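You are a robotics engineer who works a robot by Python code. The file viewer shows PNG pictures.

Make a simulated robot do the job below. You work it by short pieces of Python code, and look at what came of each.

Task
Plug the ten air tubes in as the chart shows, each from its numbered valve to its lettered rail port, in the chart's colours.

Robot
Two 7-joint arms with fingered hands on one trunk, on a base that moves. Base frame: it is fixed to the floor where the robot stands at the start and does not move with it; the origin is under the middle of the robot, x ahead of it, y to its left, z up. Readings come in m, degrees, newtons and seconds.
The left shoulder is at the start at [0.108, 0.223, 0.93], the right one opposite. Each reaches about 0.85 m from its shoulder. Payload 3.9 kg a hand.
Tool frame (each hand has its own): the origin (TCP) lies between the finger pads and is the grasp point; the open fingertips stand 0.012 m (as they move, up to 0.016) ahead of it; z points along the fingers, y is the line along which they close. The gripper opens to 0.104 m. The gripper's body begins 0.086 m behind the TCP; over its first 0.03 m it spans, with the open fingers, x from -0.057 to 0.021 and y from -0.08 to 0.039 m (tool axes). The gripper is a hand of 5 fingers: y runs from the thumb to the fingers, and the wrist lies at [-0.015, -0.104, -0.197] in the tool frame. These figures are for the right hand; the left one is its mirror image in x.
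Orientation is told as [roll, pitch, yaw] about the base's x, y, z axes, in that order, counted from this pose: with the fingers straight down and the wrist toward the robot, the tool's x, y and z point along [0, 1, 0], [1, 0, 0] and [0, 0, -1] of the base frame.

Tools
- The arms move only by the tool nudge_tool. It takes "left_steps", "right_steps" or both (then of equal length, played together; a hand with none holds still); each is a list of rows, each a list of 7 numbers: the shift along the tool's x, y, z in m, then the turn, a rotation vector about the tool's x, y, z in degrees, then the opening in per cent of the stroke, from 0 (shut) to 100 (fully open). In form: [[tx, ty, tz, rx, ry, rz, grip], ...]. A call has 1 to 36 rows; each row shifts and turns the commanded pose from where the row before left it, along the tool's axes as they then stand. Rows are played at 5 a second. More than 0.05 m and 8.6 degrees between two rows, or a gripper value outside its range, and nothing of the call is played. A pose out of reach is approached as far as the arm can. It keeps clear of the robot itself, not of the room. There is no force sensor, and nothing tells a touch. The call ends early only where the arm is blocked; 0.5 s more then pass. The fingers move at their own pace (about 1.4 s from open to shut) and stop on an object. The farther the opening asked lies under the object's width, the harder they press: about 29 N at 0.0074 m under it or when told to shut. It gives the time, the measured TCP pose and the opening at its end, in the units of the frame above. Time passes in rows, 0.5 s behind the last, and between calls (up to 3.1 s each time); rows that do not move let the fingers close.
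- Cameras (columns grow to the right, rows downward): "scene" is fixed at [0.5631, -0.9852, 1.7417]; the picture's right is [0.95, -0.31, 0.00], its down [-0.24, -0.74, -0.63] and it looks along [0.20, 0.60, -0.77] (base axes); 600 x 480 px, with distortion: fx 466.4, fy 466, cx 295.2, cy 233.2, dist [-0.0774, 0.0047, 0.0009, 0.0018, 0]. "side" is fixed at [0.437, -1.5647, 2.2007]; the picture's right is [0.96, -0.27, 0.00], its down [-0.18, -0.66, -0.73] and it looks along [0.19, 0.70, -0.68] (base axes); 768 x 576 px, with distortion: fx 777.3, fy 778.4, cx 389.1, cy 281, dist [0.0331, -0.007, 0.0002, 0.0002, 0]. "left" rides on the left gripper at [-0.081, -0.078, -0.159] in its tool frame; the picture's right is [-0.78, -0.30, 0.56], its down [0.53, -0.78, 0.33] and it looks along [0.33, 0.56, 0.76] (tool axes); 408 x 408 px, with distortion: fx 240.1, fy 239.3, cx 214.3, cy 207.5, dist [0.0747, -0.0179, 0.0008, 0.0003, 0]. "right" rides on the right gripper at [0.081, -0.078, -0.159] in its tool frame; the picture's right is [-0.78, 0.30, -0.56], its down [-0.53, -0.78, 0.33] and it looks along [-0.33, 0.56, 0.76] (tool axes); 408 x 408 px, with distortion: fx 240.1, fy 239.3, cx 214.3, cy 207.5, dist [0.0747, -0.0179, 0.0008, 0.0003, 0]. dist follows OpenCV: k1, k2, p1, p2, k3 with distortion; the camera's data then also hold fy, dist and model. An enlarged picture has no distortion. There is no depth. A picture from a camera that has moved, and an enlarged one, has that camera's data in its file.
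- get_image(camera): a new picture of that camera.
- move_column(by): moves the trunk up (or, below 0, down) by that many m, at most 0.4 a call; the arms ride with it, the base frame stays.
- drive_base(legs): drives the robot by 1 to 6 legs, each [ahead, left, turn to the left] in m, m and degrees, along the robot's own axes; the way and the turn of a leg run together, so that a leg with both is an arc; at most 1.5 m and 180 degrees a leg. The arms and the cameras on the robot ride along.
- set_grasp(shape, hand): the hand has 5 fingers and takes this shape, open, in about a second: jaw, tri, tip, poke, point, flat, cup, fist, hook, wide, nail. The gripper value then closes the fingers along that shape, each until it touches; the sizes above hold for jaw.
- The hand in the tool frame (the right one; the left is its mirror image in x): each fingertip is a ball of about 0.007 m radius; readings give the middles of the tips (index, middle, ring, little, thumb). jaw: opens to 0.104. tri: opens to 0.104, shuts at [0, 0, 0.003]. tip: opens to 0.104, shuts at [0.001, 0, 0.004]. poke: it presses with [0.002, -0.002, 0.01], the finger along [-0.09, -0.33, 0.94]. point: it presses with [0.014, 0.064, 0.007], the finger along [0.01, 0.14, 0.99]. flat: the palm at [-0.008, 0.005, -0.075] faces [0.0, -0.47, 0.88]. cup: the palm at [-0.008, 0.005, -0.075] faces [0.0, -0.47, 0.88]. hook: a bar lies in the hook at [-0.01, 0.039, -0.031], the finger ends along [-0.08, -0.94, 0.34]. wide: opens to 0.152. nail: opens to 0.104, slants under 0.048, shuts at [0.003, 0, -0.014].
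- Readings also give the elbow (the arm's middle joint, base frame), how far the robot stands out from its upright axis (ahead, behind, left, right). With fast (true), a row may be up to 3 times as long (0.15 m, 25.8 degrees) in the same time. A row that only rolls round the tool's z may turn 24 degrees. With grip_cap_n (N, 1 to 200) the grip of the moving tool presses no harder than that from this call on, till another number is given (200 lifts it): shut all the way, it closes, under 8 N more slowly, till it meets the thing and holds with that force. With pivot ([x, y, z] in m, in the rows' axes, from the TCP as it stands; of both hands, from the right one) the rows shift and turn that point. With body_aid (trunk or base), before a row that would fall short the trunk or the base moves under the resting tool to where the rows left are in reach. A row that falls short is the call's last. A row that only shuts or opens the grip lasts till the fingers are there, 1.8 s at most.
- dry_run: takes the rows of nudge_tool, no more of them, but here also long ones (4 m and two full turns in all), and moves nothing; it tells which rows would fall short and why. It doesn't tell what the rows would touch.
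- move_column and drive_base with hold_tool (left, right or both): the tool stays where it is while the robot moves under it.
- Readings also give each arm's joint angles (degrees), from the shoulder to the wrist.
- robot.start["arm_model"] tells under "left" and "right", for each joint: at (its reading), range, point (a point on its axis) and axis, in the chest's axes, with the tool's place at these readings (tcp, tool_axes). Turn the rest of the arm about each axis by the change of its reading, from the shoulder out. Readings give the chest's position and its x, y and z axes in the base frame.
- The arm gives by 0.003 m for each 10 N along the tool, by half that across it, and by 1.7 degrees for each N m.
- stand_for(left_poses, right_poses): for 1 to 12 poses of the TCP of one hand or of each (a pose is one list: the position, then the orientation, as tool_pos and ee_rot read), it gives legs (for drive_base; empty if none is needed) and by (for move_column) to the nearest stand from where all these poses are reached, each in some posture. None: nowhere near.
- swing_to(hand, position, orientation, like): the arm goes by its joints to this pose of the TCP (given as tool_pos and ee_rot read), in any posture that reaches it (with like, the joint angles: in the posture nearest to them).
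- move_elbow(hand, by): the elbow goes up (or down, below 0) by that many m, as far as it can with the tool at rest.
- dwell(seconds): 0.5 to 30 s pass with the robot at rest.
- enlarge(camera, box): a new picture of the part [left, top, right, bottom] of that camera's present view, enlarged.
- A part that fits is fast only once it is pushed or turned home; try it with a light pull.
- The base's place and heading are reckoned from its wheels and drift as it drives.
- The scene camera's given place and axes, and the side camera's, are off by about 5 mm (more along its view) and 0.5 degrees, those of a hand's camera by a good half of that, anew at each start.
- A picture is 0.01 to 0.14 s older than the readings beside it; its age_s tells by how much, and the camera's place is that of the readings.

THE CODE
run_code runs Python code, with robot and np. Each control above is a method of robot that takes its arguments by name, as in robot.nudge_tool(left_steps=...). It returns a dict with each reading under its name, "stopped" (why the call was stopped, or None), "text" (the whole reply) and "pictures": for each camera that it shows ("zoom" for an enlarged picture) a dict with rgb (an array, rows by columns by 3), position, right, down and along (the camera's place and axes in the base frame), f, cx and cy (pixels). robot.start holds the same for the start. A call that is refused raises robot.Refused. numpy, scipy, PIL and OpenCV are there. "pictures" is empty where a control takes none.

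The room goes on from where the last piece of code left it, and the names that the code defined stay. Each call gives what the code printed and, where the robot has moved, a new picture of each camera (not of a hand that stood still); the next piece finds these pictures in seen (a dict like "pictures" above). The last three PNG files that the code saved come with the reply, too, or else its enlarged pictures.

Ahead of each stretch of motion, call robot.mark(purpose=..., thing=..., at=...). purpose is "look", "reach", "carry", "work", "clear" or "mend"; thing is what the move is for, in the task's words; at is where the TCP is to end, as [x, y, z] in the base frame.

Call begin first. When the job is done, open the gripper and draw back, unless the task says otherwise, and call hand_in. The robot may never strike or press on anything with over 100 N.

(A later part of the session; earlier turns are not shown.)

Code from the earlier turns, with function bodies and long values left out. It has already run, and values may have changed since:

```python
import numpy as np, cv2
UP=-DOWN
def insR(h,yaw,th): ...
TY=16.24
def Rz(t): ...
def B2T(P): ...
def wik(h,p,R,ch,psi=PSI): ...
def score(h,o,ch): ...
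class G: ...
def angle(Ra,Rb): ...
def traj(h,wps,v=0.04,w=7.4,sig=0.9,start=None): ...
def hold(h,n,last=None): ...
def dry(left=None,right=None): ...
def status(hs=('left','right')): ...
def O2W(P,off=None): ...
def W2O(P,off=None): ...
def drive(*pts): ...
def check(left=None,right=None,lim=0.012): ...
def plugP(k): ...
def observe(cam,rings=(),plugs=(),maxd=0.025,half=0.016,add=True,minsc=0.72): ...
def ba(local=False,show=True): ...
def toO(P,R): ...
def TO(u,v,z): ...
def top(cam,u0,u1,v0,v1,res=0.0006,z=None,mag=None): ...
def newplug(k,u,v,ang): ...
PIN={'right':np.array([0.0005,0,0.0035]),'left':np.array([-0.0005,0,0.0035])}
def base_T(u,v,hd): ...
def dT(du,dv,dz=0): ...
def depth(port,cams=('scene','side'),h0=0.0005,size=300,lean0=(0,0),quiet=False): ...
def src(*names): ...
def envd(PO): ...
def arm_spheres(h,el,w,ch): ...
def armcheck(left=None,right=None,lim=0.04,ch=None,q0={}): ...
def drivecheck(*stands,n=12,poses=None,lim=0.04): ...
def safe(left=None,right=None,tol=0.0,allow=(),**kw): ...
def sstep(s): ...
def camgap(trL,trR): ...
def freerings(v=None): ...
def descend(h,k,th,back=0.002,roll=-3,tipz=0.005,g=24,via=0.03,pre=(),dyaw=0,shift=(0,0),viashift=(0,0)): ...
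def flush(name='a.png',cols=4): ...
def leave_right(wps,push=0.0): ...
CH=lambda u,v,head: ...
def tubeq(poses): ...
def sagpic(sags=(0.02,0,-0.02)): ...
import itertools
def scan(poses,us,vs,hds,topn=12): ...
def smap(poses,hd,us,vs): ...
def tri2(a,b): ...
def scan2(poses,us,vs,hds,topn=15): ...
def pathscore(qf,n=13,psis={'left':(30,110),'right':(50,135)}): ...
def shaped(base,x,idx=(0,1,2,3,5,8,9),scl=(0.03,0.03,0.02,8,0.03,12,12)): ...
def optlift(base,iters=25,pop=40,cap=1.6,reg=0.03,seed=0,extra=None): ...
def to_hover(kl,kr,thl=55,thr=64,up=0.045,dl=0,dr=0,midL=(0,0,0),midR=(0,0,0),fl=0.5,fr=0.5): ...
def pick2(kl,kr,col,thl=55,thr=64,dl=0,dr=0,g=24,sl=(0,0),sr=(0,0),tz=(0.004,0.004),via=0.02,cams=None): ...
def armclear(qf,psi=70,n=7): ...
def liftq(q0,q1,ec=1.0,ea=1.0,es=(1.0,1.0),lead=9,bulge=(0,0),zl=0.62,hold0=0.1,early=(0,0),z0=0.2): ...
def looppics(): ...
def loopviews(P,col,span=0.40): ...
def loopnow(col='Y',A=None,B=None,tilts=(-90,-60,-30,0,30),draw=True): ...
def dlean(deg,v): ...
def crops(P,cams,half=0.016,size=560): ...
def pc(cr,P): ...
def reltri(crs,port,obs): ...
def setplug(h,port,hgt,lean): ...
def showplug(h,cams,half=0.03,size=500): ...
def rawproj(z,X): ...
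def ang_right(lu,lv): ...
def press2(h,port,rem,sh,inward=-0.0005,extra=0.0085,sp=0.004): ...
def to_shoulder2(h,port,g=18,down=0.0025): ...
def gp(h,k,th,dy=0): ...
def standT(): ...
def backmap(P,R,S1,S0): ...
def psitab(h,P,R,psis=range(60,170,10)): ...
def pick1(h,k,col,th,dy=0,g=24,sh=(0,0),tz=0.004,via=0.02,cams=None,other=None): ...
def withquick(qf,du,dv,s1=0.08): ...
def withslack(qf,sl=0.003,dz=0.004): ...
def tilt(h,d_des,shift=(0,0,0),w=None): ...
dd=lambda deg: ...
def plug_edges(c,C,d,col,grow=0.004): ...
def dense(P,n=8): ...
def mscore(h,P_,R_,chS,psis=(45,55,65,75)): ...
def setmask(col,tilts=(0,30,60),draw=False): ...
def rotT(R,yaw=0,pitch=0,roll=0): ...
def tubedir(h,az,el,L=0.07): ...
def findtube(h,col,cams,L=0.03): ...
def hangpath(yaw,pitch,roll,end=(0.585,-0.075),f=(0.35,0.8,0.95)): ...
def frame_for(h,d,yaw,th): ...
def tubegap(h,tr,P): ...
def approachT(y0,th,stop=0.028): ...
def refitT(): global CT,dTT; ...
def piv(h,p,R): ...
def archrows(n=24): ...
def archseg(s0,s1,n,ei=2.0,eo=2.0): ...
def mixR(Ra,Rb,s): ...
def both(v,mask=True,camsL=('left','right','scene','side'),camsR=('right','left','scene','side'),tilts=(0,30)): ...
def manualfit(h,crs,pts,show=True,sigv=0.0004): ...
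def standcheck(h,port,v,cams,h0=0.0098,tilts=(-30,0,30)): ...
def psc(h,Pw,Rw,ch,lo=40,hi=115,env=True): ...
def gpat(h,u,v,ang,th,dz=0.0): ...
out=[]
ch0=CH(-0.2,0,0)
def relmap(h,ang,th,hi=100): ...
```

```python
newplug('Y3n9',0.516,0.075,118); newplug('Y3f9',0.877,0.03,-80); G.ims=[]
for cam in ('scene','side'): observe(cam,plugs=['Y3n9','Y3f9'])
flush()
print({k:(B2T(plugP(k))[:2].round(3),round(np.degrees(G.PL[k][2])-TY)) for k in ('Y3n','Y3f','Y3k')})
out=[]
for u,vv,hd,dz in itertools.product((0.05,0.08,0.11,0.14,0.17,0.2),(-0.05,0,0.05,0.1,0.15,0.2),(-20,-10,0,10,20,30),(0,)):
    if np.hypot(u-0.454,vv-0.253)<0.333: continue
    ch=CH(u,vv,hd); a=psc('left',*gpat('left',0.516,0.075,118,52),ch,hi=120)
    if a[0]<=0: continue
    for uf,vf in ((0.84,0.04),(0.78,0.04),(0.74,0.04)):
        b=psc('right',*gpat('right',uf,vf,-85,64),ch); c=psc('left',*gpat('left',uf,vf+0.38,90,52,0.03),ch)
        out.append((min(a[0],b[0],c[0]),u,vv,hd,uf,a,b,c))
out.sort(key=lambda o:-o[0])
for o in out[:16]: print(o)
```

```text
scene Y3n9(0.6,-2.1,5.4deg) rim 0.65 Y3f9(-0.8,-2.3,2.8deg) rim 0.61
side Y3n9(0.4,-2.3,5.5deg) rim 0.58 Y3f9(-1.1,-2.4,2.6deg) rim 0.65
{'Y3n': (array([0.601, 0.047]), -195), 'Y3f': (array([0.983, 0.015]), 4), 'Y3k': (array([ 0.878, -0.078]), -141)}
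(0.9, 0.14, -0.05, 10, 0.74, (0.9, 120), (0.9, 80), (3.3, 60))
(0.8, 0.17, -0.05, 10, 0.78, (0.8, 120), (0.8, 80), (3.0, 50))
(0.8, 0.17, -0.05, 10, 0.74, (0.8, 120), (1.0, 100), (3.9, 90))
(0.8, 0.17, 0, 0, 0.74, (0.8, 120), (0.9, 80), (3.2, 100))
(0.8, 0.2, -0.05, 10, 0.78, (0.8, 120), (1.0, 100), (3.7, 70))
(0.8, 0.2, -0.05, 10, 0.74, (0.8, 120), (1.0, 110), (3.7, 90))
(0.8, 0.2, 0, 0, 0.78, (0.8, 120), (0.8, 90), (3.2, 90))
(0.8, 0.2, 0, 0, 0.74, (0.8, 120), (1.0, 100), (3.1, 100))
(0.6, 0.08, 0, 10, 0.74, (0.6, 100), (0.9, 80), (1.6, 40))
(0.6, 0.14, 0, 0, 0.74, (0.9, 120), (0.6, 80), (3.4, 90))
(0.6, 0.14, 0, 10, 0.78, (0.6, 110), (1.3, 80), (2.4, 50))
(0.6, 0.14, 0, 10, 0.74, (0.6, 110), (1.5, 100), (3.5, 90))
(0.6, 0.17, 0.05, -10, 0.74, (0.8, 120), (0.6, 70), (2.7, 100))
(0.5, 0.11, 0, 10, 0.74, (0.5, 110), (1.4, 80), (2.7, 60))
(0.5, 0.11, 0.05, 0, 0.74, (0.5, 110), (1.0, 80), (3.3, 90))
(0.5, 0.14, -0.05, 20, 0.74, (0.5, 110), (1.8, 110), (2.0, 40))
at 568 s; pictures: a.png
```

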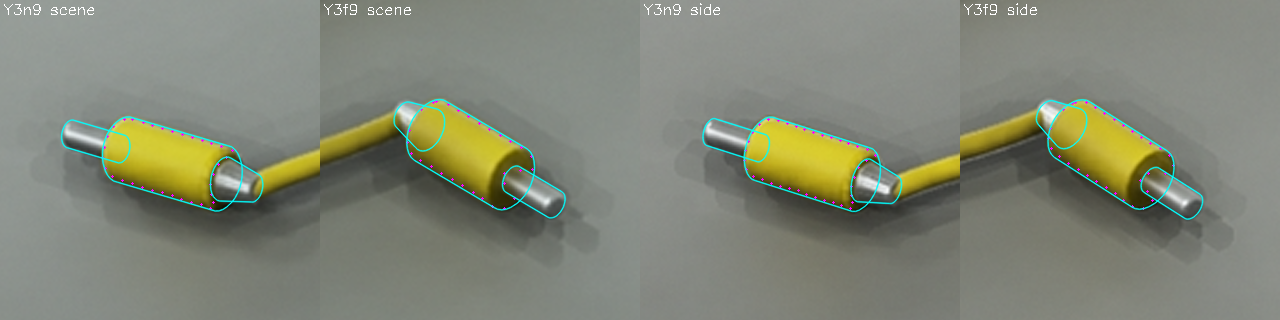

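```python
def tractrix(S0,T0,path,L=0.368):
    T=np.array(T0,float); pts=[np.array(S0,float)]+[np.array(p,float) for p in path]
    for a,b in zip(pts,pts[1:]):
        for f in np.linspace(0,1,30):
            S=a+(b-a)*f; e=T-S; T=S+e/np.linalg.norm(e)*min(L,np.linalg.norm(e))
    e=T-pts[-1]; return T,np.degrees(np.arctan2(e[1],e[0]))
def insw(h,port,yaw,th,dz=0.0):
    R=insR(h,TY+yaw,th); return G.po[port]+UP*(0.022+dz)-R@PIN[h],R
def fast(h,P,R,ch,lo=40,hi=100): return psc(h,P,R,ch,lo,hi,env=False)[0]
out=[]
IL=insw('left','3',-43,52); IR=insw('right','E',-88,64)
for u,vv,hd in itertools.product((0.04,0.07,0.10,0.13,0.16),(0.0,0.04,0.08,0.12,0.16),(-35,-30,-25,-20,-15,-10)):
    if np.hypot(u-0.454,vv-0.253)<0.333: continue
    ch=CH(u,vv,hd); a=fast('left',*IL,ch); b=fast('right',*IR,ch,hi=70)
    if min(a,b)<0.5: continue
    for S in itertools.product((0.43,0.46,0.49,0.52),(-0.055,-0.03)):
        T,az=tractrix((0.516,0.075),(0.885,0.045),[S]); c=fast('left',*gpat('left',*T,az,52),ch)
        if c<0.5: continue
        for st in (-90,-110,-130):
            d=fast('right',*gpat('right',*S,st,64),ch); out.append((min(a,b,c,d),u,vv,hd,S,st,a,b,c,d,T.round(3).tolist(),round(az)))
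out.sort(key=lambda o:(-o[0],-sum(np.minimum(o[6:10],2))))
for o in out[:16]: print(o)
```

```text
(2.2, 0.13, 0.16, -35, (0.49, -0.055), -90, 2.7, 2.7, 4.0, 2.2, [0.845, 0.04], 15)
(2.2, 0.13, 0.16, -35, (0.52, -0.055), -90, 2.7, 2.7, 3.4, 2.2, [0.875, 0.043], 16)
(2.0, 0.13, 0.12, -25, (0.52, -0.055), -90, 2.2, 2.0, 2.8, 2.0, [0.875, 0.043], 16)
(2.0, 0.13, 0.16, -35, (0.46, -0.055), -90, 2.7, 2.7, 4.2, 2.0, [0.816, 0.038], 15)
(2.0, 0.13, 0.16, -30, (0.49, -0.055), -90, 2.0, 2.4, 3.5, 2.0, [0.845, 0.04], 15)
(2.0, 0.13, 0.16, -30, (0.49, -0.03), -90, 2.0, 2.4, 3.4, 2.0, [0.851, 0.042], 11)
(2.0, 0.13, 0.16, -30, (0.52, -0.055), -90, 2.0, 2.4, 2.9, 2.2, [0.875, 0.043], 16)
(2.0, 0.13, 0.16, -30, (0.52, -0.03), -90, 2.0, 2.4, 2.7, 2.1, [0.88, 0.045], 12)
(1.9, 0.1, 0.12, -30, (0.49, -0.055), -90, 2.0, 2.3, 3.3, 1.9, [0.845, 0.04], 15)
(1.9, 0.1, 0.12, -30, (0.52, -0.055), -90, 2.0, 2.3, 2.5, 1.9, [0.875, 0.043], 16)
(1.9, 0.13, 0.12, -30, (0.52, -0.055), -90, 2.8, 2.2, 3.3, 1.9, [0.875, 0.043], 16)
(1.9, 0.13, 0.16, -35, (0.49, -0.03), -90, 2.7, 2.7, 3.9, 1.9, [0.851, 0.042], 11)
(1.9, 0.13, 0.16, -35, (0.52, -0.03), -90, 2.7, 2.7, 3.3, 1.9, [0.88, 0.045], 12)
(1.9, 0.13, 0.16, -30, (0.46, -0.055), -90, 2.0, 2.4, 3.9, 1.9, [0.816, 0.038], 15)
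(1.8, 0.1, 0.12, -35, (0.46, -0.055), -90, 2.7, 2.4, 4.3, 1.8, [0.816, 0.038], 15)
(1.8, 0.1, 0.12, -35, (0.49, -0.055), -90, 2.7, 2.4, 3.7, 1.8, [0.845, 0.04], 15)
at 568 s; pictures: none, as the robot has not moved
```

```python
ba(local=True,show=False)
for k in ('Y3n9','Y3f9'): print(k,B2T(plugP(k)).round(4),np.degrees(G.PL[k][2])-TY)
for st in ((0.125,0.14,-34),(0.12,0.12,-33)):
    ch=CH(*st); print(st,'ins',psc('left',*IL,ch),psc('right',*IR,ch,hi=70),'pickR',psc('right',*gpat('right',0.47,-0.05,-95,64),ch,hi=90),'pickL',psc('left',*gpat('left',0.825,0.04,12,52),ch))
    for th in (60,75,90,105):
        row=[]
        for f in (0,0.33,0.66,1):
            P,R=gpat('left',0.516-0.046*f,0.073-0.123*f,-57+142*f,th); o=wik('left',P,R,ch,np.radians([50.,70,90,110])); row.append((psc('left',P,R,ch),o[0][1].round(0).astype(int).tolist()))
        print('  th',th,*row)
```

```text
Y3n9 [0.5157 0.0729 0.8575] 122.58815411647409
Y3f9 [0.8753 0.0281 0.8575] -77.86295604205391
(0.125, 0.14, -34) ins (2.8, 70) (2.5, 40) pickR (1.7, 90) pickL (3.6, 80)
  th 60 ((2.1, 60), [17, 55, -39, 112, 90, -54, -96]) ((1.1, 50), [29, 51, -67, 127, 12, -51, 5]) ((1.3, 110), [53, 24, -94, 116, 3, -102, 61]) ((0.7, 110), [59, 0, -91, 82, 28, -124, 96])
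  th 75 ((2.6, 60), [32, 51, -49, 105, 93, -66, -85]) ((1.5, 50), [31, 51, -60, 122, 40, -50, -6]) ((1.6, 50), [50, 32, -87, 121, 9, -88, 64]) ((1.2, 110), [58, 8, -91, 96, 26, -117, 106])
  th 90 ((3.2, 90), [43, 46, -57, 95, 97, -77, -78]) ((2.1, 60), [34, 50, -57, 113, 65, -52, -17]) ((1.5, 50), [45, 41, -78, 122, 16, -71, 63]) ((1.6, 110), [57, 16, -91, 107, 20, -109, 114])
  th 105 ((2.6, 90), [50, 38, -63, 82, 102, -89, -73]) ((2.8, 70), [38, 47, -56, 102, 87, -57, -27]) ((1.6, 60), [37, 47, -68, 119, 27, -53, 59]) ((1.7, 100), [53, 25, -91, 115, 10, -98, 122])
(0.12, 0.12, -33) ins (3.0, 70) (2.4, 40) pickR (1.6, 90) pickL (3.6, 80)
  th 60 ((2.2, 60), [14, 55, -35, 111, 92, -56, -100]) ((1.1, 50), [24, 53, -61, 128, 14, -49, 0]) ((1.3, 100), [51, 26, -94, 119, 2, -101, 60]) ((0.7, 110), [58, 2, -92, 86, 27, -124, 96])
  th 75 ((2.6, 70), [30, 52, -46, 105, 94, -68, -87]) ((1.4, 50), [27, 53, -55, 122, 43, -49, -11]) ((1.4, 50), [48, 35, -86, 123, 8, -86, 62]) ((1.2, 110), [58, 10, -91, 99, 25, -118, 105])
  th 90 ((3.2, 90), [41, 47, -55, 96, 98, -79, -80]) ((2.0, 60), [31, 51, -53, 114, 68, -52, -21]) ((1.4, 50), [42, 43, -76, 123, 16, -69, 61]) ((1.5, 110), [56, 19, -91, 110, 19, -109, 113])
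  th 105 ((2.6, 100), [49, 40, -62, 83, 102, -90, -74]) ((2.8, 70), [36, 49, -54, 102, 88, -58, -29]) ((1.6, 60), [34, 49, -64, 120, 29, -52, 55]) ((1.7, 100), [52, 27, -91, 118, 9, -97, 121])
at 568 s; pictures: none, as the robot has not moved
```

```python
S0=(0.118,0.058,-34.4); S1=(0.125,0.14,-34)
def revplug(kr,k): G.PL[kr]=G.PL[k]+np.array([0,0,np.pi])
revplug('Y3nr','Y3n9')
PLw,RLw=gp('left','Y3nr',90); HL=toO(*backmap(PLw+UP*0.085,RLw,S1,S0))
PRw,RRw=gpat('right',0.47,-0.05,-100,64); RRo=toO(*backmap(PRw,RRw,S1,S0))[1]
R=G.cmd['right'][1]
trR=leave_right([(TO(0.44,-0.185,0.965),R,22),(TO(0.405,-0.30,1.0),mixR(R,RRo,0.3),24)])
pl,Rl=G.cmd['left']; trL=traj('left',[((pl+HL[0])/2+UP*0.01,mixR(Rl,HL[1],0.5),24),(HL[0],HL[1],24)])
trL=[(pl,Rl,24)]*3+trL
print(len(trL),len(trR),B2T(O2W(HL[0])),angle(Rl,HL[1])); camgap(trL,trR); check(trL,trR); armcheck(trL,trR)
```

```text
19 14 [ 0.5081 -0.0113  0.943 ] 98.26110280078024
[199, 199, 198, 196, 193, 190, 195, 204, 215, 229, 245, 258, 265, 262, 259, 253, 244, 240, 239]
check(19 rows): right ports itip -4.1mm@0; right ports idip 6.6mm@0; right arches itip 0.8mm@2; right arches idip 9.8mm@0
arms: clear | left end q [ 39  37 -35 101  91 -97 -67] elb [0.51 0.3  1.04] | right end q [ 38  55 -61 134   3 -70 115] elb [-0.03 -0.41  1.09]
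at 568 s; pictures: none, as the robot has not moved
```

```python
robot.mark(purpose='clear',thing='red air tube',at=[float(x) for x in O2W(trR[-1][0])])
safe(trL,trR,allow=('ports','arches'))
drivecheck(S1)
robot.mark(purpose='reach',thing='yellow air tube',at=[float(x) for x in plugP('Y3n9')])
drive(S1); G.ims=[]
observe('left',rings=freerings(),plugs=['Y3n9'],half=0.012); observe('right',rings=freerings(),half=0.012); ba(local=True)
G.ims=G.ims[-1:] if G.ims else []
depth('B',('scene','side'),h0=-0.0005,size=320); flush()
print(B2T(plugP('Y3n9')).round(4),np.degrees(G.PL['Y3n9'][2])-TY); status()
```

```text
check(19 rows): right ports itip -4.1mm@0; right ports idip 6.6mm@0; right arches itip 0.8mm@2; right arches idip 9.8mm@0
arms: clear | left end q [ 39  37 -35 101  91 -97 -67] elb [0.51 0.3  1.04] | right end q [ 38  55 -61 134   3 -70 115] elb [-0.03 -0.41  1.09]
left T [0.5093 0.0025 0.9437] err mm [0.2 1.8 0.8] deg 0.40 open 0.0233 q [ 41  40 -39 101  94 -94 -67] elb [0.51 0.32 1.05]
right T [ 0.412  -0.29    0.9986] err mm [ 0.7  0.1 -1.4] deg 0.16 open 0.0242 q [ 46  57 -71 135   1 -71 122] elb [-0.02 -0.42  1.11]
drive: clear
base [  0.117   0.148 -32.54 ] None
left Y3n9(-0.6,0.1,-0.3deg) rim 0.91
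right 1(-1.3,-0.8) A(-0.9,-0.8) 2(-1.2,-0.7) 3(-1.2,-0.7) C(-0.7,-0.8) E(-0.6,-0.9)
off [ -2.  -14.6] -1.25 rms 0.22
 nz left [0.2 0.1 0.3] [-0.01  0.01 -0.  ]
 nz right [0.  0.2 0.2] [ 0.03 -0.06  0.07]
B: sleeve -1.17 mm above the collar, lean -0.6 -3.7 [82, 87]
[0.5162 0.0738 0.8575] 122.17347612801915
left T [0.5124 0.0758 0.9434] err mm [0. 0. 0.] deg 0.00 open 0.0233 q [ 41  40 -39 101  94 -94 -67] elb [0.51 0.4  1.06]
right T [ 0.4167 -0.2179  0.9984] err mm [0. 0. 0.] deg 0.00 open 0.0242 q [ 46  57 -71 135   1 -71 122] elb [-0.01 -0.35  1.11]
at 574 s; pictures: scene, right, left, side, a.png
```

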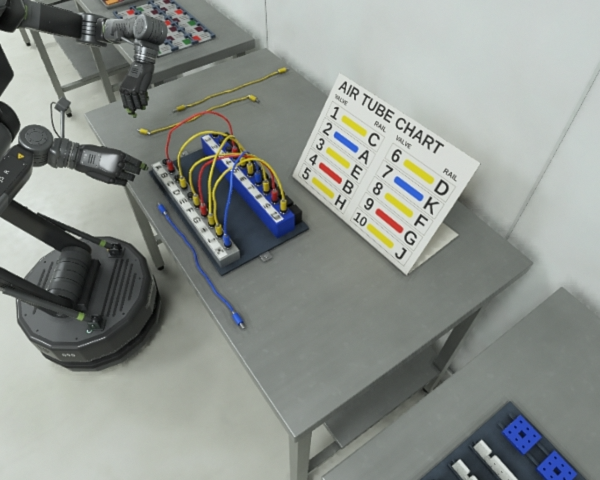

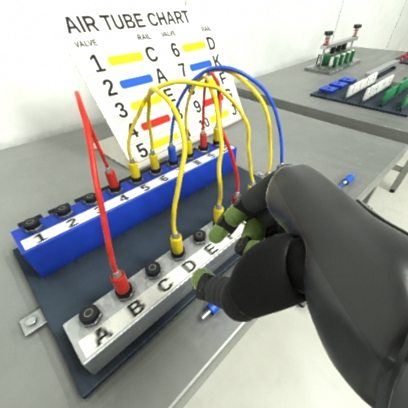

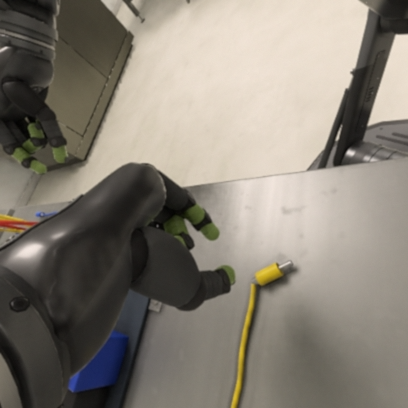

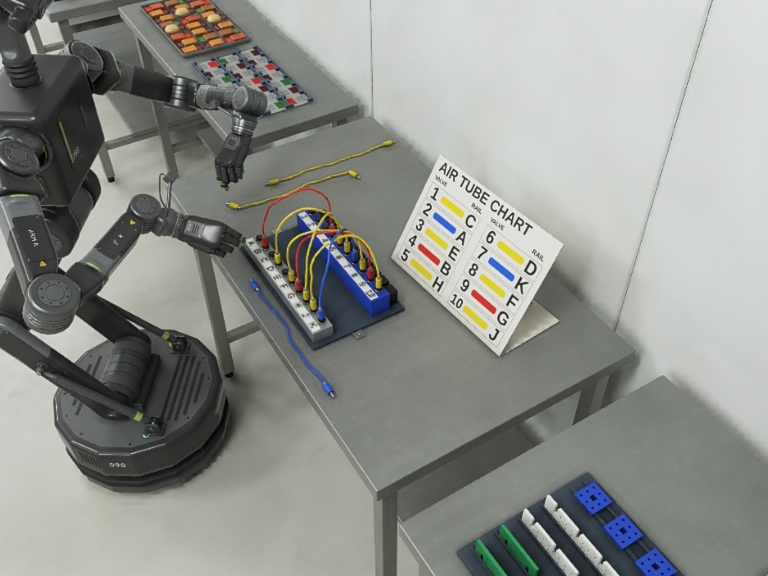

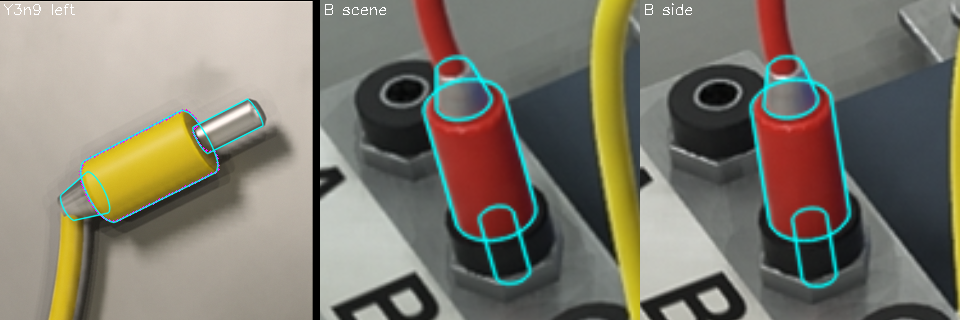

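```python
import types,inspect
names=[k for k,v in globals().items() if isinstance(v,types.FunctionType)]
print(names)
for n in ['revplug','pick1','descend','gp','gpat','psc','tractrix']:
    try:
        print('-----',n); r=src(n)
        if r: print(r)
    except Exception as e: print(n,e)
```

```text
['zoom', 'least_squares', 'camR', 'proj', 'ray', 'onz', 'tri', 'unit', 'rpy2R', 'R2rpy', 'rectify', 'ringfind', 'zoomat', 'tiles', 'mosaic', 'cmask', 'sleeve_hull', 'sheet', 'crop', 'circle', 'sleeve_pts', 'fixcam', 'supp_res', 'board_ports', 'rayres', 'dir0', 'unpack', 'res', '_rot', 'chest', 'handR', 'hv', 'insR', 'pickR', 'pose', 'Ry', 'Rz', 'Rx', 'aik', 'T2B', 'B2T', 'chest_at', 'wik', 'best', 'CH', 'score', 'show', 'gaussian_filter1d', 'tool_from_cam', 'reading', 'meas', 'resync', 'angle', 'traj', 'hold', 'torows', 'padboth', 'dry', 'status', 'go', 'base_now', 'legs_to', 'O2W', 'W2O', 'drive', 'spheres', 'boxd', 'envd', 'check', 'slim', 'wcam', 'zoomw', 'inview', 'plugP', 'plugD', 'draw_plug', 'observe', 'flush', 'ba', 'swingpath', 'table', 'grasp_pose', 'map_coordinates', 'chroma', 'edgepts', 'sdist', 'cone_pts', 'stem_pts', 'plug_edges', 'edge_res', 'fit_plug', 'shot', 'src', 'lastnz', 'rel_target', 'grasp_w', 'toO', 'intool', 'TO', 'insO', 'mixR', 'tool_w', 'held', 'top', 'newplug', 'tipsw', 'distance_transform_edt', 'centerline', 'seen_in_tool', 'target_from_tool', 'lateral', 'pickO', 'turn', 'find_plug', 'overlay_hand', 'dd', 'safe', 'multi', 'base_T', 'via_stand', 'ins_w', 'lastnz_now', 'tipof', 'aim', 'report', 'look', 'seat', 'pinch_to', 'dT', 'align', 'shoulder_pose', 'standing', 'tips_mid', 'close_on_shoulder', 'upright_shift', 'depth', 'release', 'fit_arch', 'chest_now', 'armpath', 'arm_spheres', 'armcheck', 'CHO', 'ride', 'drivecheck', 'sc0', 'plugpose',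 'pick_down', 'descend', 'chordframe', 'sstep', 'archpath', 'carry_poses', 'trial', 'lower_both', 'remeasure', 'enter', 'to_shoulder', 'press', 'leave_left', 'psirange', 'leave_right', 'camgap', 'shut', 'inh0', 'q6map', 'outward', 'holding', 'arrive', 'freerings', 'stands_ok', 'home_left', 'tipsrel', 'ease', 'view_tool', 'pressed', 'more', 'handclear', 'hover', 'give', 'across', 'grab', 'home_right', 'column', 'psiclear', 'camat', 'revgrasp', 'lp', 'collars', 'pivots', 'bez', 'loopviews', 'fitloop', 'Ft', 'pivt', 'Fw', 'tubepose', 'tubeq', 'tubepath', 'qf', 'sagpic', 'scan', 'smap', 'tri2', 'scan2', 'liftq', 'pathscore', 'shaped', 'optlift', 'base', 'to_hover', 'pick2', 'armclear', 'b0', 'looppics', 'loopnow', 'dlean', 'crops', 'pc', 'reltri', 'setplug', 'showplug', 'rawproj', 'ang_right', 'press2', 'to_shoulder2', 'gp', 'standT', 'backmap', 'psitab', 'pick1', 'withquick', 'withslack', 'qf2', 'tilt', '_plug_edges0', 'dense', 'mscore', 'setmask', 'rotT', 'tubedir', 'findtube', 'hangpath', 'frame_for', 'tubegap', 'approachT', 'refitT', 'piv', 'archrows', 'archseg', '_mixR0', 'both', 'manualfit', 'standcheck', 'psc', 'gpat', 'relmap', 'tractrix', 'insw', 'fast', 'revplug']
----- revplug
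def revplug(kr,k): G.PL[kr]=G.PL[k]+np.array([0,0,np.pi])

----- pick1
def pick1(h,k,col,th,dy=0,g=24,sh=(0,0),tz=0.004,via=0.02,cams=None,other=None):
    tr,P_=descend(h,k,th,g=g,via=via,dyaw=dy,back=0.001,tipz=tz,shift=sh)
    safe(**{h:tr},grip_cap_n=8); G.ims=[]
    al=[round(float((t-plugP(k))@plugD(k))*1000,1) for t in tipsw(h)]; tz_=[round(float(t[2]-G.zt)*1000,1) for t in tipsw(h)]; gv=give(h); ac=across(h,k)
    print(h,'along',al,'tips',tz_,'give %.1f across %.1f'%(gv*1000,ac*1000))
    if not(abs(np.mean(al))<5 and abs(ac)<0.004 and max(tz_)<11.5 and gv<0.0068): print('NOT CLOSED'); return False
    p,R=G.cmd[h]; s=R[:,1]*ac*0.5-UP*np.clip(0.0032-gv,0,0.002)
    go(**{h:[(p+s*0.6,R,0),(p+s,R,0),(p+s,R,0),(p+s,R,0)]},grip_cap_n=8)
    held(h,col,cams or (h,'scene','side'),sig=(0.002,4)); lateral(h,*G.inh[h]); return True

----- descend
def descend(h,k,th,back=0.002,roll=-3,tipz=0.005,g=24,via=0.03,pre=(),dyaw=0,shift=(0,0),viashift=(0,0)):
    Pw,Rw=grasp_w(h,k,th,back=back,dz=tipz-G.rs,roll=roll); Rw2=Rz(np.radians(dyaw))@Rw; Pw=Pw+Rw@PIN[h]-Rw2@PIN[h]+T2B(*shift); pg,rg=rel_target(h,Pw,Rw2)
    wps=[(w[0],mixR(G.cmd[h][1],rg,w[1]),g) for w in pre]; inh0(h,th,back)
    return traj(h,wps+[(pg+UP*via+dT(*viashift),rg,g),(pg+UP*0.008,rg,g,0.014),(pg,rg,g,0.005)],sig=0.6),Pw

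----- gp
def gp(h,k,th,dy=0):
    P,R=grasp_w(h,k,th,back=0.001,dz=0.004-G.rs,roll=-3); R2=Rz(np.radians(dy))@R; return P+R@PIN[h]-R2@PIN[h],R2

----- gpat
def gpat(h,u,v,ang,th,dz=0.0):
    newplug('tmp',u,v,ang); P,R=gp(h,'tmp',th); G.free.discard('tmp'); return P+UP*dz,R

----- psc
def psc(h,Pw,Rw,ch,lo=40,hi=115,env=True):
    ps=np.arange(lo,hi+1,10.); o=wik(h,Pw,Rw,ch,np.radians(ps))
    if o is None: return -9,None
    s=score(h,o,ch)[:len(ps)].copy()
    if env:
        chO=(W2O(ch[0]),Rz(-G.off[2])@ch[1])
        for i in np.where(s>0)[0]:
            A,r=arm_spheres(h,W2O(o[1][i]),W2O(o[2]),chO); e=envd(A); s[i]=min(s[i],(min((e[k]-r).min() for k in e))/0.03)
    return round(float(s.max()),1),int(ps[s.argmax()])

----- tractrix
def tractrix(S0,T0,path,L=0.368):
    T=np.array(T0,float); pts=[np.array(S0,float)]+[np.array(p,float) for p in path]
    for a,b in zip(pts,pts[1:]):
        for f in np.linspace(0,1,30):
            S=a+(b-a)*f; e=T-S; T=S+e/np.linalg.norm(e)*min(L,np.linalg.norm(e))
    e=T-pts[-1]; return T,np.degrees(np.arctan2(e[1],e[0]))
at 574 s; pictures: none, as the robot has not moved
```

```python
from PIL import Image
for c in ['scene','side','left']:
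    r=robot.get_image(camera=c); Image.fromarray(r['pictures'][c]['rgb']).save(f'/tmp/ov_{c}.png') if False else None
    Image.fromarray(r['pictures'][c]['rgb']).save(f'ov_{c}.png')
print(G.cmd['left'][0],G.cmd['right'][0],base_T())
```

```text
Traceback (most recent call last):
  File "code363", line 5, in <module>
    print(G.cmd['left'][0],G.cmd['right'][0],base_T())
                                             ~~~~~~^^
TypeError: base_T() missing 3 required positional arguments: 'u', 'v', and 'hd'
at 574 s; pictures: ov_scene.png, ov_side.png, ov_left.png
```

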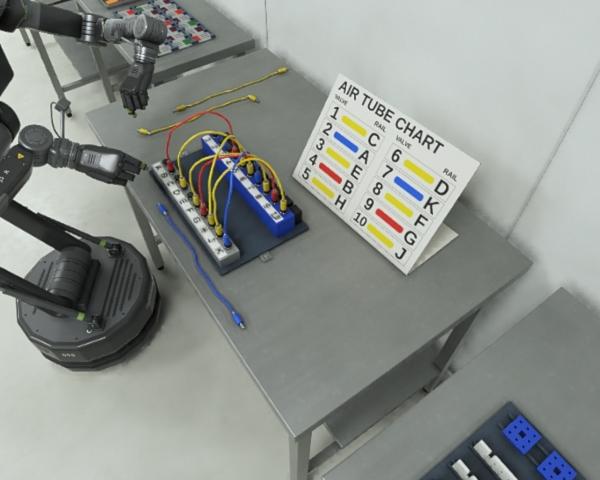

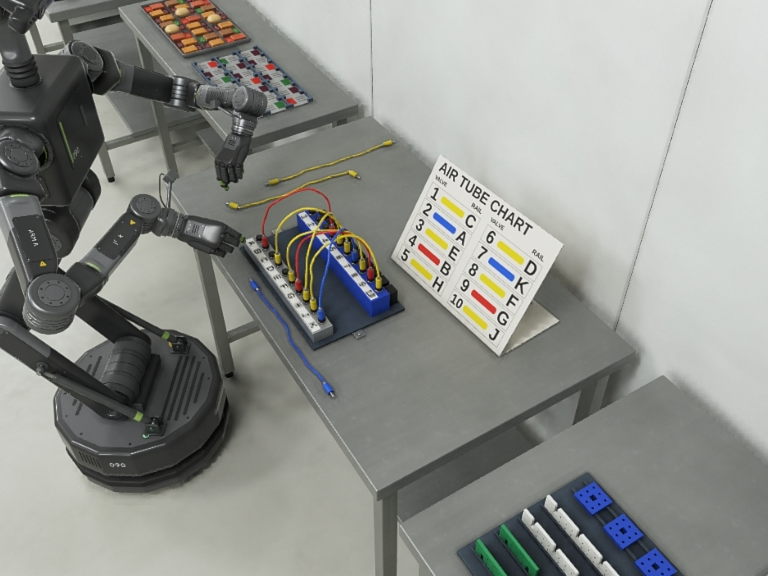

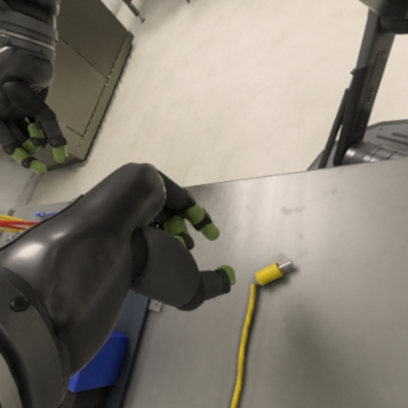

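```python
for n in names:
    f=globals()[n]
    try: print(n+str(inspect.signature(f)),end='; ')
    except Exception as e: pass
print()
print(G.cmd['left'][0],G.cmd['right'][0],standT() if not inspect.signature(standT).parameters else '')
im=top('scene',0.36,1.12,-0.3,0.32,res=0.001); Image.fromarray(im).save('t1.png')
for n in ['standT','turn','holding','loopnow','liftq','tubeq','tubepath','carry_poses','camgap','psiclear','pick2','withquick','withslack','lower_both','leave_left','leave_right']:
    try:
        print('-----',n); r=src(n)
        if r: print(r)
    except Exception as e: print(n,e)
```

```text
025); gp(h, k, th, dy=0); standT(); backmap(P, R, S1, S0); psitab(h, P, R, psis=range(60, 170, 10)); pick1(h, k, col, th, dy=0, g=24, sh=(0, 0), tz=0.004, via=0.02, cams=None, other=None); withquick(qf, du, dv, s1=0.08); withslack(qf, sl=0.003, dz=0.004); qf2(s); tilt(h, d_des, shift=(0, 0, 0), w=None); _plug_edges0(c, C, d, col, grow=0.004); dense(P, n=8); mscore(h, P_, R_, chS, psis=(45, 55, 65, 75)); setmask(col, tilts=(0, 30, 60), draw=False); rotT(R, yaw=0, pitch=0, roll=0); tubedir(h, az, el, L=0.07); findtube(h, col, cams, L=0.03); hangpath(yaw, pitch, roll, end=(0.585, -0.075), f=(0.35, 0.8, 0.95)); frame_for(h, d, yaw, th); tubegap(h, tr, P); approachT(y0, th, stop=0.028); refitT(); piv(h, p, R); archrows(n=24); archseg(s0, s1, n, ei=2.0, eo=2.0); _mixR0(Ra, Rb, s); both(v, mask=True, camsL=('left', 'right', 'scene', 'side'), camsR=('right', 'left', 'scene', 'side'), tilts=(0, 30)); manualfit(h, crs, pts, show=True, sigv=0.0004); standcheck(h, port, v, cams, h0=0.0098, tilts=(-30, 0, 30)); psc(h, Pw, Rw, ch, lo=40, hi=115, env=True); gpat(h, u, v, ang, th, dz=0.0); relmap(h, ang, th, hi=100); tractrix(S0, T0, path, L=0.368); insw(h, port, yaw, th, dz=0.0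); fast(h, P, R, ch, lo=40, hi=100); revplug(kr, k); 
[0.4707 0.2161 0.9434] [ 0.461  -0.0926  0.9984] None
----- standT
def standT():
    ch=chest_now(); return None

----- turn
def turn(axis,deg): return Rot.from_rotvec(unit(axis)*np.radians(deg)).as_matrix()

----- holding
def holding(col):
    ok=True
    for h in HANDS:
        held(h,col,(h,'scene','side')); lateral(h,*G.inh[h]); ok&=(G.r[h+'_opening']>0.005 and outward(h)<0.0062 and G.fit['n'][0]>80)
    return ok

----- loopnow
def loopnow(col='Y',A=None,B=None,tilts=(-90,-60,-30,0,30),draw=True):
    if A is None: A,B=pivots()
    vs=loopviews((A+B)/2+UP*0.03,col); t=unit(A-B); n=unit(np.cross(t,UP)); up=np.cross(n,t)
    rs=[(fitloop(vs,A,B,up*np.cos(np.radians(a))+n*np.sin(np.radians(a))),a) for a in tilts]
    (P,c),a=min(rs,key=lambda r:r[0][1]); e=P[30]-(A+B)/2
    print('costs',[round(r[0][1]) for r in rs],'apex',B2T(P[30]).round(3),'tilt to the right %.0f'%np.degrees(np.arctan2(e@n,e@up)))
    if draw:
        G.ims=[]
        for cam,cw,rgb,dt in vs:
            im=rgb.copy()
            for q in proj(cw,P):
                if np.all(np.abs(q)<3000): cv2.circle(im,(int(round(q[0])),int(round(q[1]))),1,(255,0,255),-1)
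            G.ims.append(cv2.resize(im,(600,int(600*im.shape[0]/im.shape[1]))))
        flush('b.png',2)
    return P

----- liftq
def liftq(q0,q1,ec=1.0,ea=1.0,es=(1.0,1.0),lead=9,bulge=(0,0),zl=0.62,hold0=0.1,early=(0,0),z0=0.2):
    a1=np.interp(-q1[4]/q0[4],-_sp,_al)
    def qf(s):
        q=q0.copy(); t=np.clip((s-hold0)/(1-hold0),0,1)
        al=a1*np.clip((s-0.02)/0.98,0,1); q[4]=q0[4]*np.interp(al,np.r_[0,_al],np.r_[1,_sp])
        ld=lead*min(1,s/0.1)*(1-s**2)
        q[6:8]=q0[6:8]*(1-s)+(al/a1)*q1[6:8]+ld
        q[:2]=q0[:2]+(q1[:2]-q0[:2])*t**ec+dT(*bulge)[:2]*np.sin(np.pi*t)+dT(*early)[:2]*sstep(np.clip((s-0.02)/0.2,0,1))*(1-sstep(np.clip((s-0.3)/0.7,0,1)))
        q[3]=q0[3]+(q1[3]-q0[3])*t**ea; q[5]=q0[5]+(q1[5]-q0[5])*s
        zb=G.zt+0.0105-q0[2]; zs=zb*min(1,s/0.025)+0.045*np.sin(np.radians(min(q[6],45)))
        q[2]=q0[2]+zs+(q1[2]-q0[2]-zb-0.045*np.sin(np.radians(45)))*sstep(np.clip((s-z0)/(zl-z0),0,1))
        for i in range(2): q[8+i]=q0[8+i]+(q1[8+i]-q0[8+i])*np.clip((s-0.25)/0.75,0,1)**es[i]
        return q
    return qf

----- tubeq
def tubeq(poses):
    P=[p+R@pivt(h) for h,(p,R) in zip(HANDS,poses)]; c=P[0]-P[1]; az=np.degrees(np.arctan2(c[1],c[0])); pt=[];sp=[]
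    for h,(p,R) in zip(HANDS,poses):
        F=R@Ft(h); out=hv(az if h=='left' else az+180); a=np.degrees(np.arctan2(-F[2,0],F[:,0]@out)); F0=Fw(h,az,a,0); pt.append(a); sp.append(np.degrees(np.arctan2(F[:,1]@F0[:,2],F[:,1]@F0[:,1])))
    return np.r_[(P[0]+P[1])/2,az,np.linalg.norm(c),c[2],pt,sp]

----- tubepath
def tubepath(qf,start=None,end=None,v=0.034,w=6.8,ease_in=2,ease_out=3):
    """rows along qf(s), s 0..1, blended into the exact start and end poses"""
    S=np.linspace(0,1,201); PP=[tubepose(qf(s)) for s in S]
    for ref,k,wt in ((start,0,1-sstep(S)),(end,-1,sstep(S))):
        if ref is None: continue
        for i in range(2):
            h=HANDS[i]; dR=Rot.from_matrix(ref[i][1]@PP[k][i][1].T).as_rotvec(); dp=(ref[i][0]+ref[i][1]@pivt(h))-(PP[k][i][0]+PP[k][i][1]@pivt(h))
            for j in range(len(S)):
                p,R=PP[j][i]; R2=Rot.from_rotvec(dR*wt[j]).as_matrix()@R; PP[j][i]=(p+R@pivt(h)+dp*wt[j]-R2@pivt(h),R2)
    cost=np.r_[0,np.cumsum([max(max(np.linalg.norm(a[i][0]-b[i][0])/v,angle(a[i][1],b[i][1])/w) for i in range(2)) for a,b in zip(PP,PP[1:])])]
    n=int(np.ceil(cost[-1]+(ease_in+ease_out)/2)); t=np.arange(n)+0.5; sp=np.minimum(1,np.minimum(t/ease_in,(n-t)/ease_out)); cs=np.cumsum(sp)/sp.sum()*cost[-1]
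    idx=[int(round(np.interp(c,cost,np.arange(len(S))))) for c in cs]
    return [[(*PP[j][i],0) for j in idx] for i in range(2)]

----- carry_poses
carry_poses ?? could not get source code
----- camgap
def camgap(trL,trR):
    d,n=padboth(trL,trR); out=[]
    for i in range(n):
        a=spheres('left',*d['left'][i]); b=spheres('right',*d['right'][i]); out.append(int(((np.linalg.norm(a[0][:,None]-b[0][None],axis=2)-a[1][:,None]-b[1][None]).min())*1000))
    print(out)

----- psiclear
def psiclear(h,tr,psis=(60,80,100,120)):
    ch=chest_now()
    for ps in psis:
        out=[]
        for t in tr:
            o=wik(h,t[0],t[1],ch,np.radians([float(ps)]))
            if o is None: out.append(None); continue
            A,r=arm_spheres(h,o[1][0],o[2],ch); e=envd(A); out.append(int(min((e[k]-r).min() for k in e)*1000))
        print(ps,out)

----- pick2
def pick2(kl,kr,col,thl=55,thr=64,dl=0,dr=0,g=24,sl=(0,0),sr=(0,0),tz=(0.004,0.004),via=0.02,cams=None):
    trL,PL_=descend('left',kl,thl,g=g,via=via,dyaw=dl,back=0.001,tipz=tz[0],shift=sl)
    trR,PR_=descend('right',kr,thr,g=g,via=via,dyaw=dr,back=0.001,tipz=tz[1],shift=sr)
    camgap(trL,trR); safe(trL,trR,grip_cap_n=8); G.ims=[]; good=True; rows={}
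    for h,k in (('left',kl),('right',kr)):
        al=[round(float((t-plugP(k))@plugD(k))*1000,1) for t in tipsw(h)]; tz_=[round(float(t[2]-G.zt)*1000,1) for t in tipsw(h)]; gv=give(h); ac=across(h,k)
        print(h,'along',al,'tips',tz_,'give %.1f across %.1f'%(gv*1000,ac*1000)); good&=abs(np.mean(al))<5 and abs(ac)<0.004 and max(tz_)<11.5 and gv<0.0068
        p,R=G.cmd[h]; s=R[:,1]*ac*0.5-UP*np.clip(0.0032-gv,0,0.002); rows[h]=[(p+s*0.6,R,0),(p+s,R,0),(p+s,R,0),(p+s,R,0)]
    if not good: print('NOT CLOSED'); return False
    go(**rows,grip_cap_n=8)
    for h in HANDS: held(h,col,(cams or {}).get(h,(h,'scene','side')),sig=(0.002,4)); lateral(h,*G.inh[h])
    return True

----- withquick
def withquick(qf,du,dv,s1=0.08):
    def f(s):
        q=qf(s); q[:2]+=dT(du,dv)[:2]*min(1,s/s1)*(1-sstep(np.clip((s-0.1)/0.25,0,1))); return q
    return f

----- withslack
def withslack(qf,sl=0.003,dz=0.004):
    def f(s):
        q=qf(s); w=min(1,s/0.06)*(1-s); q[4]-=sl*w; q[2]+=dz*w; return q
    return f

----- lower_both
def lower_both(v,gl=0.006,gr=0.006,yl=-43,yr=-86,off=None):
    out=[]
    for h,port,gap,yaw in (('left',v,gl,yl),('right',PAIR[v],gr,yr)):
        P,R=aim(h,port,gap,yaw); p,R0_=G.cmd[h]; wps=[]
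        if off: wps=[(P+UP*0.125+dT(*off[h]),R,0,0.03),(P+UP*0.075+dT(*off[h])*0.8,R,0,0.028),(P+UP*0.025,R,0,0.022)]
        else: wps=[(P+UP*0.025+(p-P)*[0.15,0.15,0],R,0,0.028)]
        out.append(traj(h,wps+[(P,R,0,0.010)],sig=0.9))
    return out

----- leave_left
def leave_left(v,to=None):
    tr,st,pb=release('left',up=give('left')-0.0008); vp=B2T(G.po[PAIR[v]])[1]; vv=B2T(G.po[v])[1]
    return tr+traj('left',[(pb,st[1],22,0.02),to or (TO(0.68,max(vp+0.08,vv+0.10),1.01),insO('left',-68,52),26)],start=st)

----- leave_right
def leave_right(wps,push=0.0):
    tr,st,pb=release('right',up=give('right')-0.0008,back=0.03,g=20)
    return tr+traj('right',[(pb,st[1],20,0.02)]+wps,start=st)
at 574 s; pictures: t1.png
```

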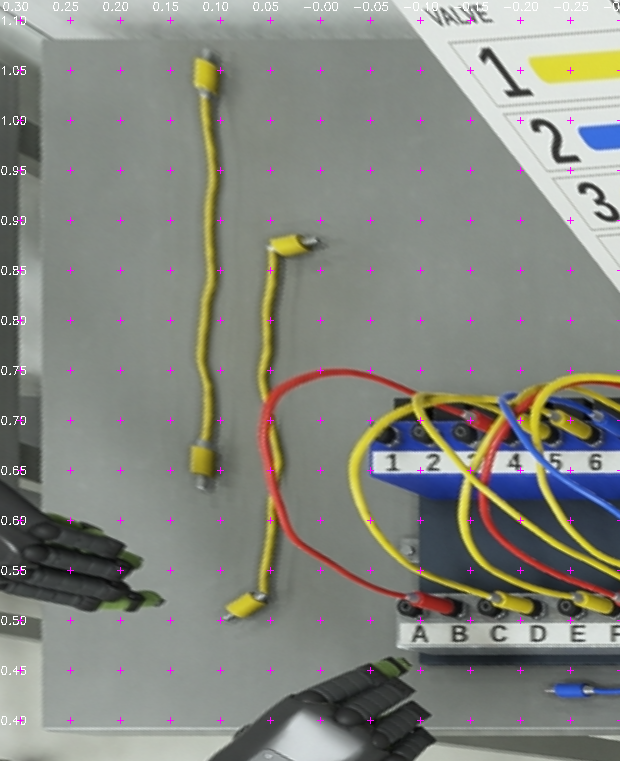

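```python
s=''
for n in names[:165]:
    f=globals()[n]
    try: s+=n+str(inspect.signature(f))+'; '
    except Exception as e: pass
import re
print(re.sub(r'array\([^)]*\)','A',s))
```

```text
zoom(cam, box, key=None); least_squares(fun, x0, jac='2-point', bounds=(-inf, inf), method='trf', ftol=1e-08, xtol=1e-08, gtol=1e-08, x_scale=None, loss='linear', f_scale=1.0, diff_step=None, tr_solver=None, tr_options=None, jac_sparsity=None, max_nfev=None, verbose=0, args=(), kwargs=None, callback=None, workers=None); camR(c); proj(c, P); ray(c, uv); onz(c, uv, z); tri(obs); unit(v); rpy2R(rpy); R2rpy(R); rectify(c, center, half, res=0.0001, ex=(0, -1, 0), ey=(-1, 0, 0), hy=None); ringfind(c, P, half=0.022, r0=0.004, res=0.0001); zoomat(cam, c, P, w=None, minpx=None); tiles(cam, c, box, mag=3); mosaic(ts, z, x0, x1, y0, y1, res=0.001, fix=None); cmask(rgb, col); sleeve_hull(c, P, col, maxd=0.025, openr=0.0036); sheet(ims, cols, size=None); crop(c, P, half=0.03, size=200, rgb=None); circle(C, d, r); sleeve_pts(C, d, r=0.007, L=0.024, ch=0.0006); fixcam(c, q); supp_res(c, hull, C, d, r=0.007, L=0.024); board_ports(b); rayres(c, Q0, c0, P); dir0(n); unpack(x); res(x); _rot(a, t); chest(r); handR(h, d, y, th); hv(a); insR(h, yaw, th); pickR(h, ang, th, roll=0); pose(p, R); Ry(t); Rz(t); Rx(t); aik(h, p, R, psi=A); T2B(u, v, z=0); B2T(P); chest_at(u, v, head, cx, cz, pitch); wik(h, p, R, ch, psi=A); best(h, p, R, ch, q6sign=None, verbose=False); CH(u, v, head); score(h, o, ch); show(tag, h, p, R, ch); gaussian_filter1d(input, sigma, axis=-1, order=0, output=None, mode='reflect', cval=0.0, truncate=4.0, *, radius=None); tool_from_cam(h, c); reading(h, r=None); meas(h); resync(hs=('left', 'right')); angle(Ra, Rb); traj(h, wps, v=0.04, w=7.4, sig=0.9, start=None); hold(h, n, last=None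); torows(h, tr, start=None); padboth(left, right); dry(left=None, right=None); status(hs=('left', 'right')); go(left=None, right=None, quiet=False, **kw); base_now(); legs_to(pts); O2W(P, off=None); W2O(P, off=None); drive(*pts); spheres(h, p, R, g=10); boxd(P, lo, hi); envd(PO); check(left=None, right=None, lim=0.012); slim(c); wcam(c, cam, q=None, off=None, nz=None); zoomw(cam, c, P, w=None); inview(cam, c, P, m=8); plugP(k); plugD(k); draw_plug(v, c, C, d, col=(0, 255, 255), s=1, full=True); observe(cam, rings=(), plugs=(), maxd=0.025, half=0.016, add=True, minsc=0.72); flush(name='a.png', cols=4); ba(local=False, show=True); swingpath(h, q0, q1, n=21); table(tag, h, p, R, ch, b=0); grasp_pose(h, k, th, back=0.002, dz=0.0012, roll=0); map_coordinates(input, coordinates, output=None, order=3, mode='constant', cval=0.0, prefilter=True); chroma(rgb, col); edgepts(c, m, col, step=2); sdist(c, P3, E); cone_pts(C, d); stem_pts(C, d); plug_edges(c, C, d, col, grow=0.004); edge_res(c, E, occ, C, d, sc=0.0003); fit_plug(cams, C0, d0, col, table=False, sig=(0.004, 8), viewsig=0.0006, tag='', half=0.034, size=420, zfree=False); shot(cam, P, span=0.075, nz=None); src(*names); lastnz(h); rel_target(h, Pw, Rw); grasp_w(h, k, th, back=0.002, dz=0.0012, roll=0); toO(P, R); intool(h, C, d, z); TO(u, v, z); insO(h, yaw, th); mixR(Ra, Rb, s); tool_w(h, nz=None); held(h, col, cams, sig=(0.003, 8), viewsig=0.0008, size=400); top(cam, u0, u1, v0, v1, res=0.0006, z=None, mag=None); newplug(k, u, v, ang); tipsw(h); distance_transform_edt(input, sampling=None, return_distances=True, return_indices=False, distances=None, indices=None); centerline(c, col); seen_in_tool(h, k, size=420, n=1); target_from_tool(h, Ct, dt, th, back=0.002, dz=0.0, roll=-3); lateral(h, Ct, dt); pickO(h, ang, th, roll=0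); turn(axis, deg); find_plug(col, P, cams, d0=A, span=0.14, nz=None, maxd=0.05); overlay_hand(h, cam, span=0.2, size=700, off=-0.04); dd(deg); safe(left=None, right=None, tol=0.0, allow=(), **kw); multi(h, col, C, d, cams, sig=(0.004, 10), size=460, viewsig=0.001, nz=None); base_T(u, v, hd); via_stand(stand, P, R); ins_w(h, port, yaw, gap, lean=0, inh=None); lastnz_now(h); tipof(C, d); aim(h, port, gap, yaw=None, k_rot=1.0, d_des=A); report(h, port); look(P, cams, half=0.022, size=500, port=None); seat(h, port, col, cams, size=400); pinch_to(h, Pw, pin=None); dT(du, dv, dz=0); align(h, rings); shoulder_pose(h, port, above=0.0075, pin=None); standing(h, port, col, cams, size=400); tips_mid(h); close_on_shoulder(h, above=0.0085, inward=0.0008, g=20); upright_shift(h, port); depth(port, cams=('scene', 'side'), h0=0.0005, size=300, lean0=(0, 0), quiet=False); release(h, back=0.03, up=None, g=22, k=0.88); fit_arch(v, cams=('scene', 'side', 'left', 'right'), init=None, draw=True); chest_now(); armpath(h, tr, q0=None, ch=None); arm_spheres(h, el, w, ch); armcheck(left=None, right=None, lim=0.04, ch=None, q0={}); CHO(u, v, hd); ride(stand, p, R, frm=None); drivecheck(*stands, n=12, poses=None, lim=0.04); sc0(h, P, R, ch); plugpose(h, u, v, z, ang, pitch, th, roll=0); pick_down(h, k, th, back=0.002, roll=-3, tipz=0.0078, press=0.0015, cap=6, g=None); descend(h, k, th, back=0.002, roll=-3, tipz=0.005, g=24, via=0.03, pre=(), dyaw=0, shift=(0, 0), viashift=(0, 0)); chordframe(a); sstep(s); archpath(end, n=None, start=None, zlead=0.7, lag=0.15, pw=1.6, bulge=None, v=0.036, w=7.0, spinlag=0.0, rotlag=0.0); carry_poses(stand, v, gap, yl=-38, yr=-82, lean=0, shift=(0, 0)); trial(E, lift=('left',), **kw); lower_both(v, gl=0.006, gr=0.006, yl=-43, yr=-86, off=None); remeasure(v, hs=('left',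 'right'), cams=None, own=False); enter(h, port, deep=0.006, kb=1.0); to_shoulder(h, port, g=20); press(h, port, extra=0.008, bias=(0, 0), sp=0.004); leave_left(v, to=None); psirange(h, P, R, ch); leave_right(wps, push=0.0); camgap(trL, trR); shut(h, press=0.0); inh0(h, th, back=0.002, out=0.002);
at 574 s; pictures: none, as the robot has not moved
```

```python
revplug('Y3nr','Y3n9')
tr,Pw=descend('left','Y3nr',90,g=24,via=0.02,back=0.001,tipz=0.004)
print(len(tr)); print(check(left=tr)); print(dry(left=tr))
p0,R0=tr[-1][0],tr[-1][1]
def turnpath(h,p0,R0,end,dyaw,lift=0.012,n=None,bulge=(0,0),ey=1.0,ep=1.0):
    c0=p0+R0@PIN[h]; c1=TO(*end,0); c1[2]=c0[2]
    n=n or int(np.ceil(abs(dyaw)/7.9))+2
    t=np.arange(n)+0.5; sp=np.minimum(1,np.minimum(t/1.5,(n-t)/1.5)); cs=np.cumsum(sp)/sp.sum()
    out=[]
    for s in cs:
        R=Rz(np.radians(dyaw*s**ey))@R0; c=c0+(c1-c0)*sstep(s)**ep+dT(*bulge)*np.sin(np.pi*s)+UP*lift*min(1,s/0.08,(1-s)/0.12)
        out.append((c-R@PIN[h],R,0))
    return out
t2=turnpath('left',p0,R0,(0.465,-0.045),138)
print(len(t2)); print(check(left=tr+t2)); print(dry(left=(tr+t2)[:36])); camgap(tr+t2,hold('right',1))
print(armcheck(left=tr+t2))
print(tractrix((0.522,0.06),(0.875,0.047),[(0.467,-0.03)],L=0.355))
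```

```text
6
check(6 rows): left table ttip -3.0mm@5; left table idip 11.6mm@5
{('left', 'table', 'tips'): (np.float64(-0.0030121842522656756), 5, 'ttip'), ('left', 'table', 'rest'): (np.float64(0.01158573713095918), 5, 'idip')}
dry(6 rows): every row is in reach
left fingertips at the last pose, as now bent (base frame): [[0.457, 0.212, 0.855], [0.48, 0.226, 0.904], [0.495, 0.218, 0.912], [0.506, 0.211, 0.919], [0.483, 0.242, 0.854]]
{'stopped': None, 'text': 'every row is in reach\nleft fingertips at the last pose, as now bent (base frame): [[0.457, 0.212, 0.855], [0.48, 0.226, 0.904], [0.495, 0.218, 0.912], [0.506, 0.211, 0.919], [0.483, 0.242, 0.854]]', 'every row is in reach': '', 'left fingertips at the last pose, as now bent (base frame)': [[0.457, 0.212, 0.855], [0.48, 0.226, 0.904], [0.495, 0.218, 0.912], [0.506, 0.211, 0.919], [0.483, 0.242, 0.854]], 'pictures': {}}
20
check(26 rows): left table ttip -3.0mm@5; left table idip 11.4mm@25
{('left', 'table', 'tips'): (np.float64(-0.0030121842522656756), 5, 'ttip'), ('left', 'table', 'rest'): (np.float64(0.01135396898695435), 25, 'idip')}
dry(26 rows): every row is in reach
left fingertips at the last pose, as now bent (base frame): [[0.476, 0.101, 0.854], [0.45, 0.105, 0.904], [0.444, 0.122, 0.912], [0.441, 0.133, 0.919], [0.437, 0.096, 0.853]]
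{'stopped': None, 'text': 'every row is in reach\nleft fingertips at the last pose, as now bent (base frame): [[0.476, 0.101, 0.854], [0.45, 0.105, 0.904], [0.444, 0.122, 0.912], [0.441, 0.133, 0.919], [0.437, 0.096, 0.853]]', 'every row is in reach': '', 'left fingertips at the last pose, as now bent (base frame)': [[0.476, 0.101, 0.854], [0.45, 0.105, 0.904], [0.444, 0.122, 0.912], [0.441, 0.133, 0.919], [0.437, 0.096, 0.853]], 'pictures': {}}
[242, 246, 252, 254, 255, 255, 255, 256, 257, 255, 250, 244, 236, 226, 216, 206, 197, 181, 160, 141, 124, 106, 88, 74, 60, 54]
arms: left table 21@22; both arms 55@25 | left end q [  18    5  -51  110  -22 -105   67] elb [0.36 0.27 0.93]
{'left': array([  18.4024,    5.1719,  -51.4137,  109.9743,  -21.8906, -105.1122,   66.9782]), 'right': array([ 47.0925,  57.0833, -71.1729, 134.1946,   2.2118, -70.1331, 121.0402])}
(array([0.8148, 0.041 ]), np.float64(11.53214206939032))
at 574 s; pictures: scene, side
```

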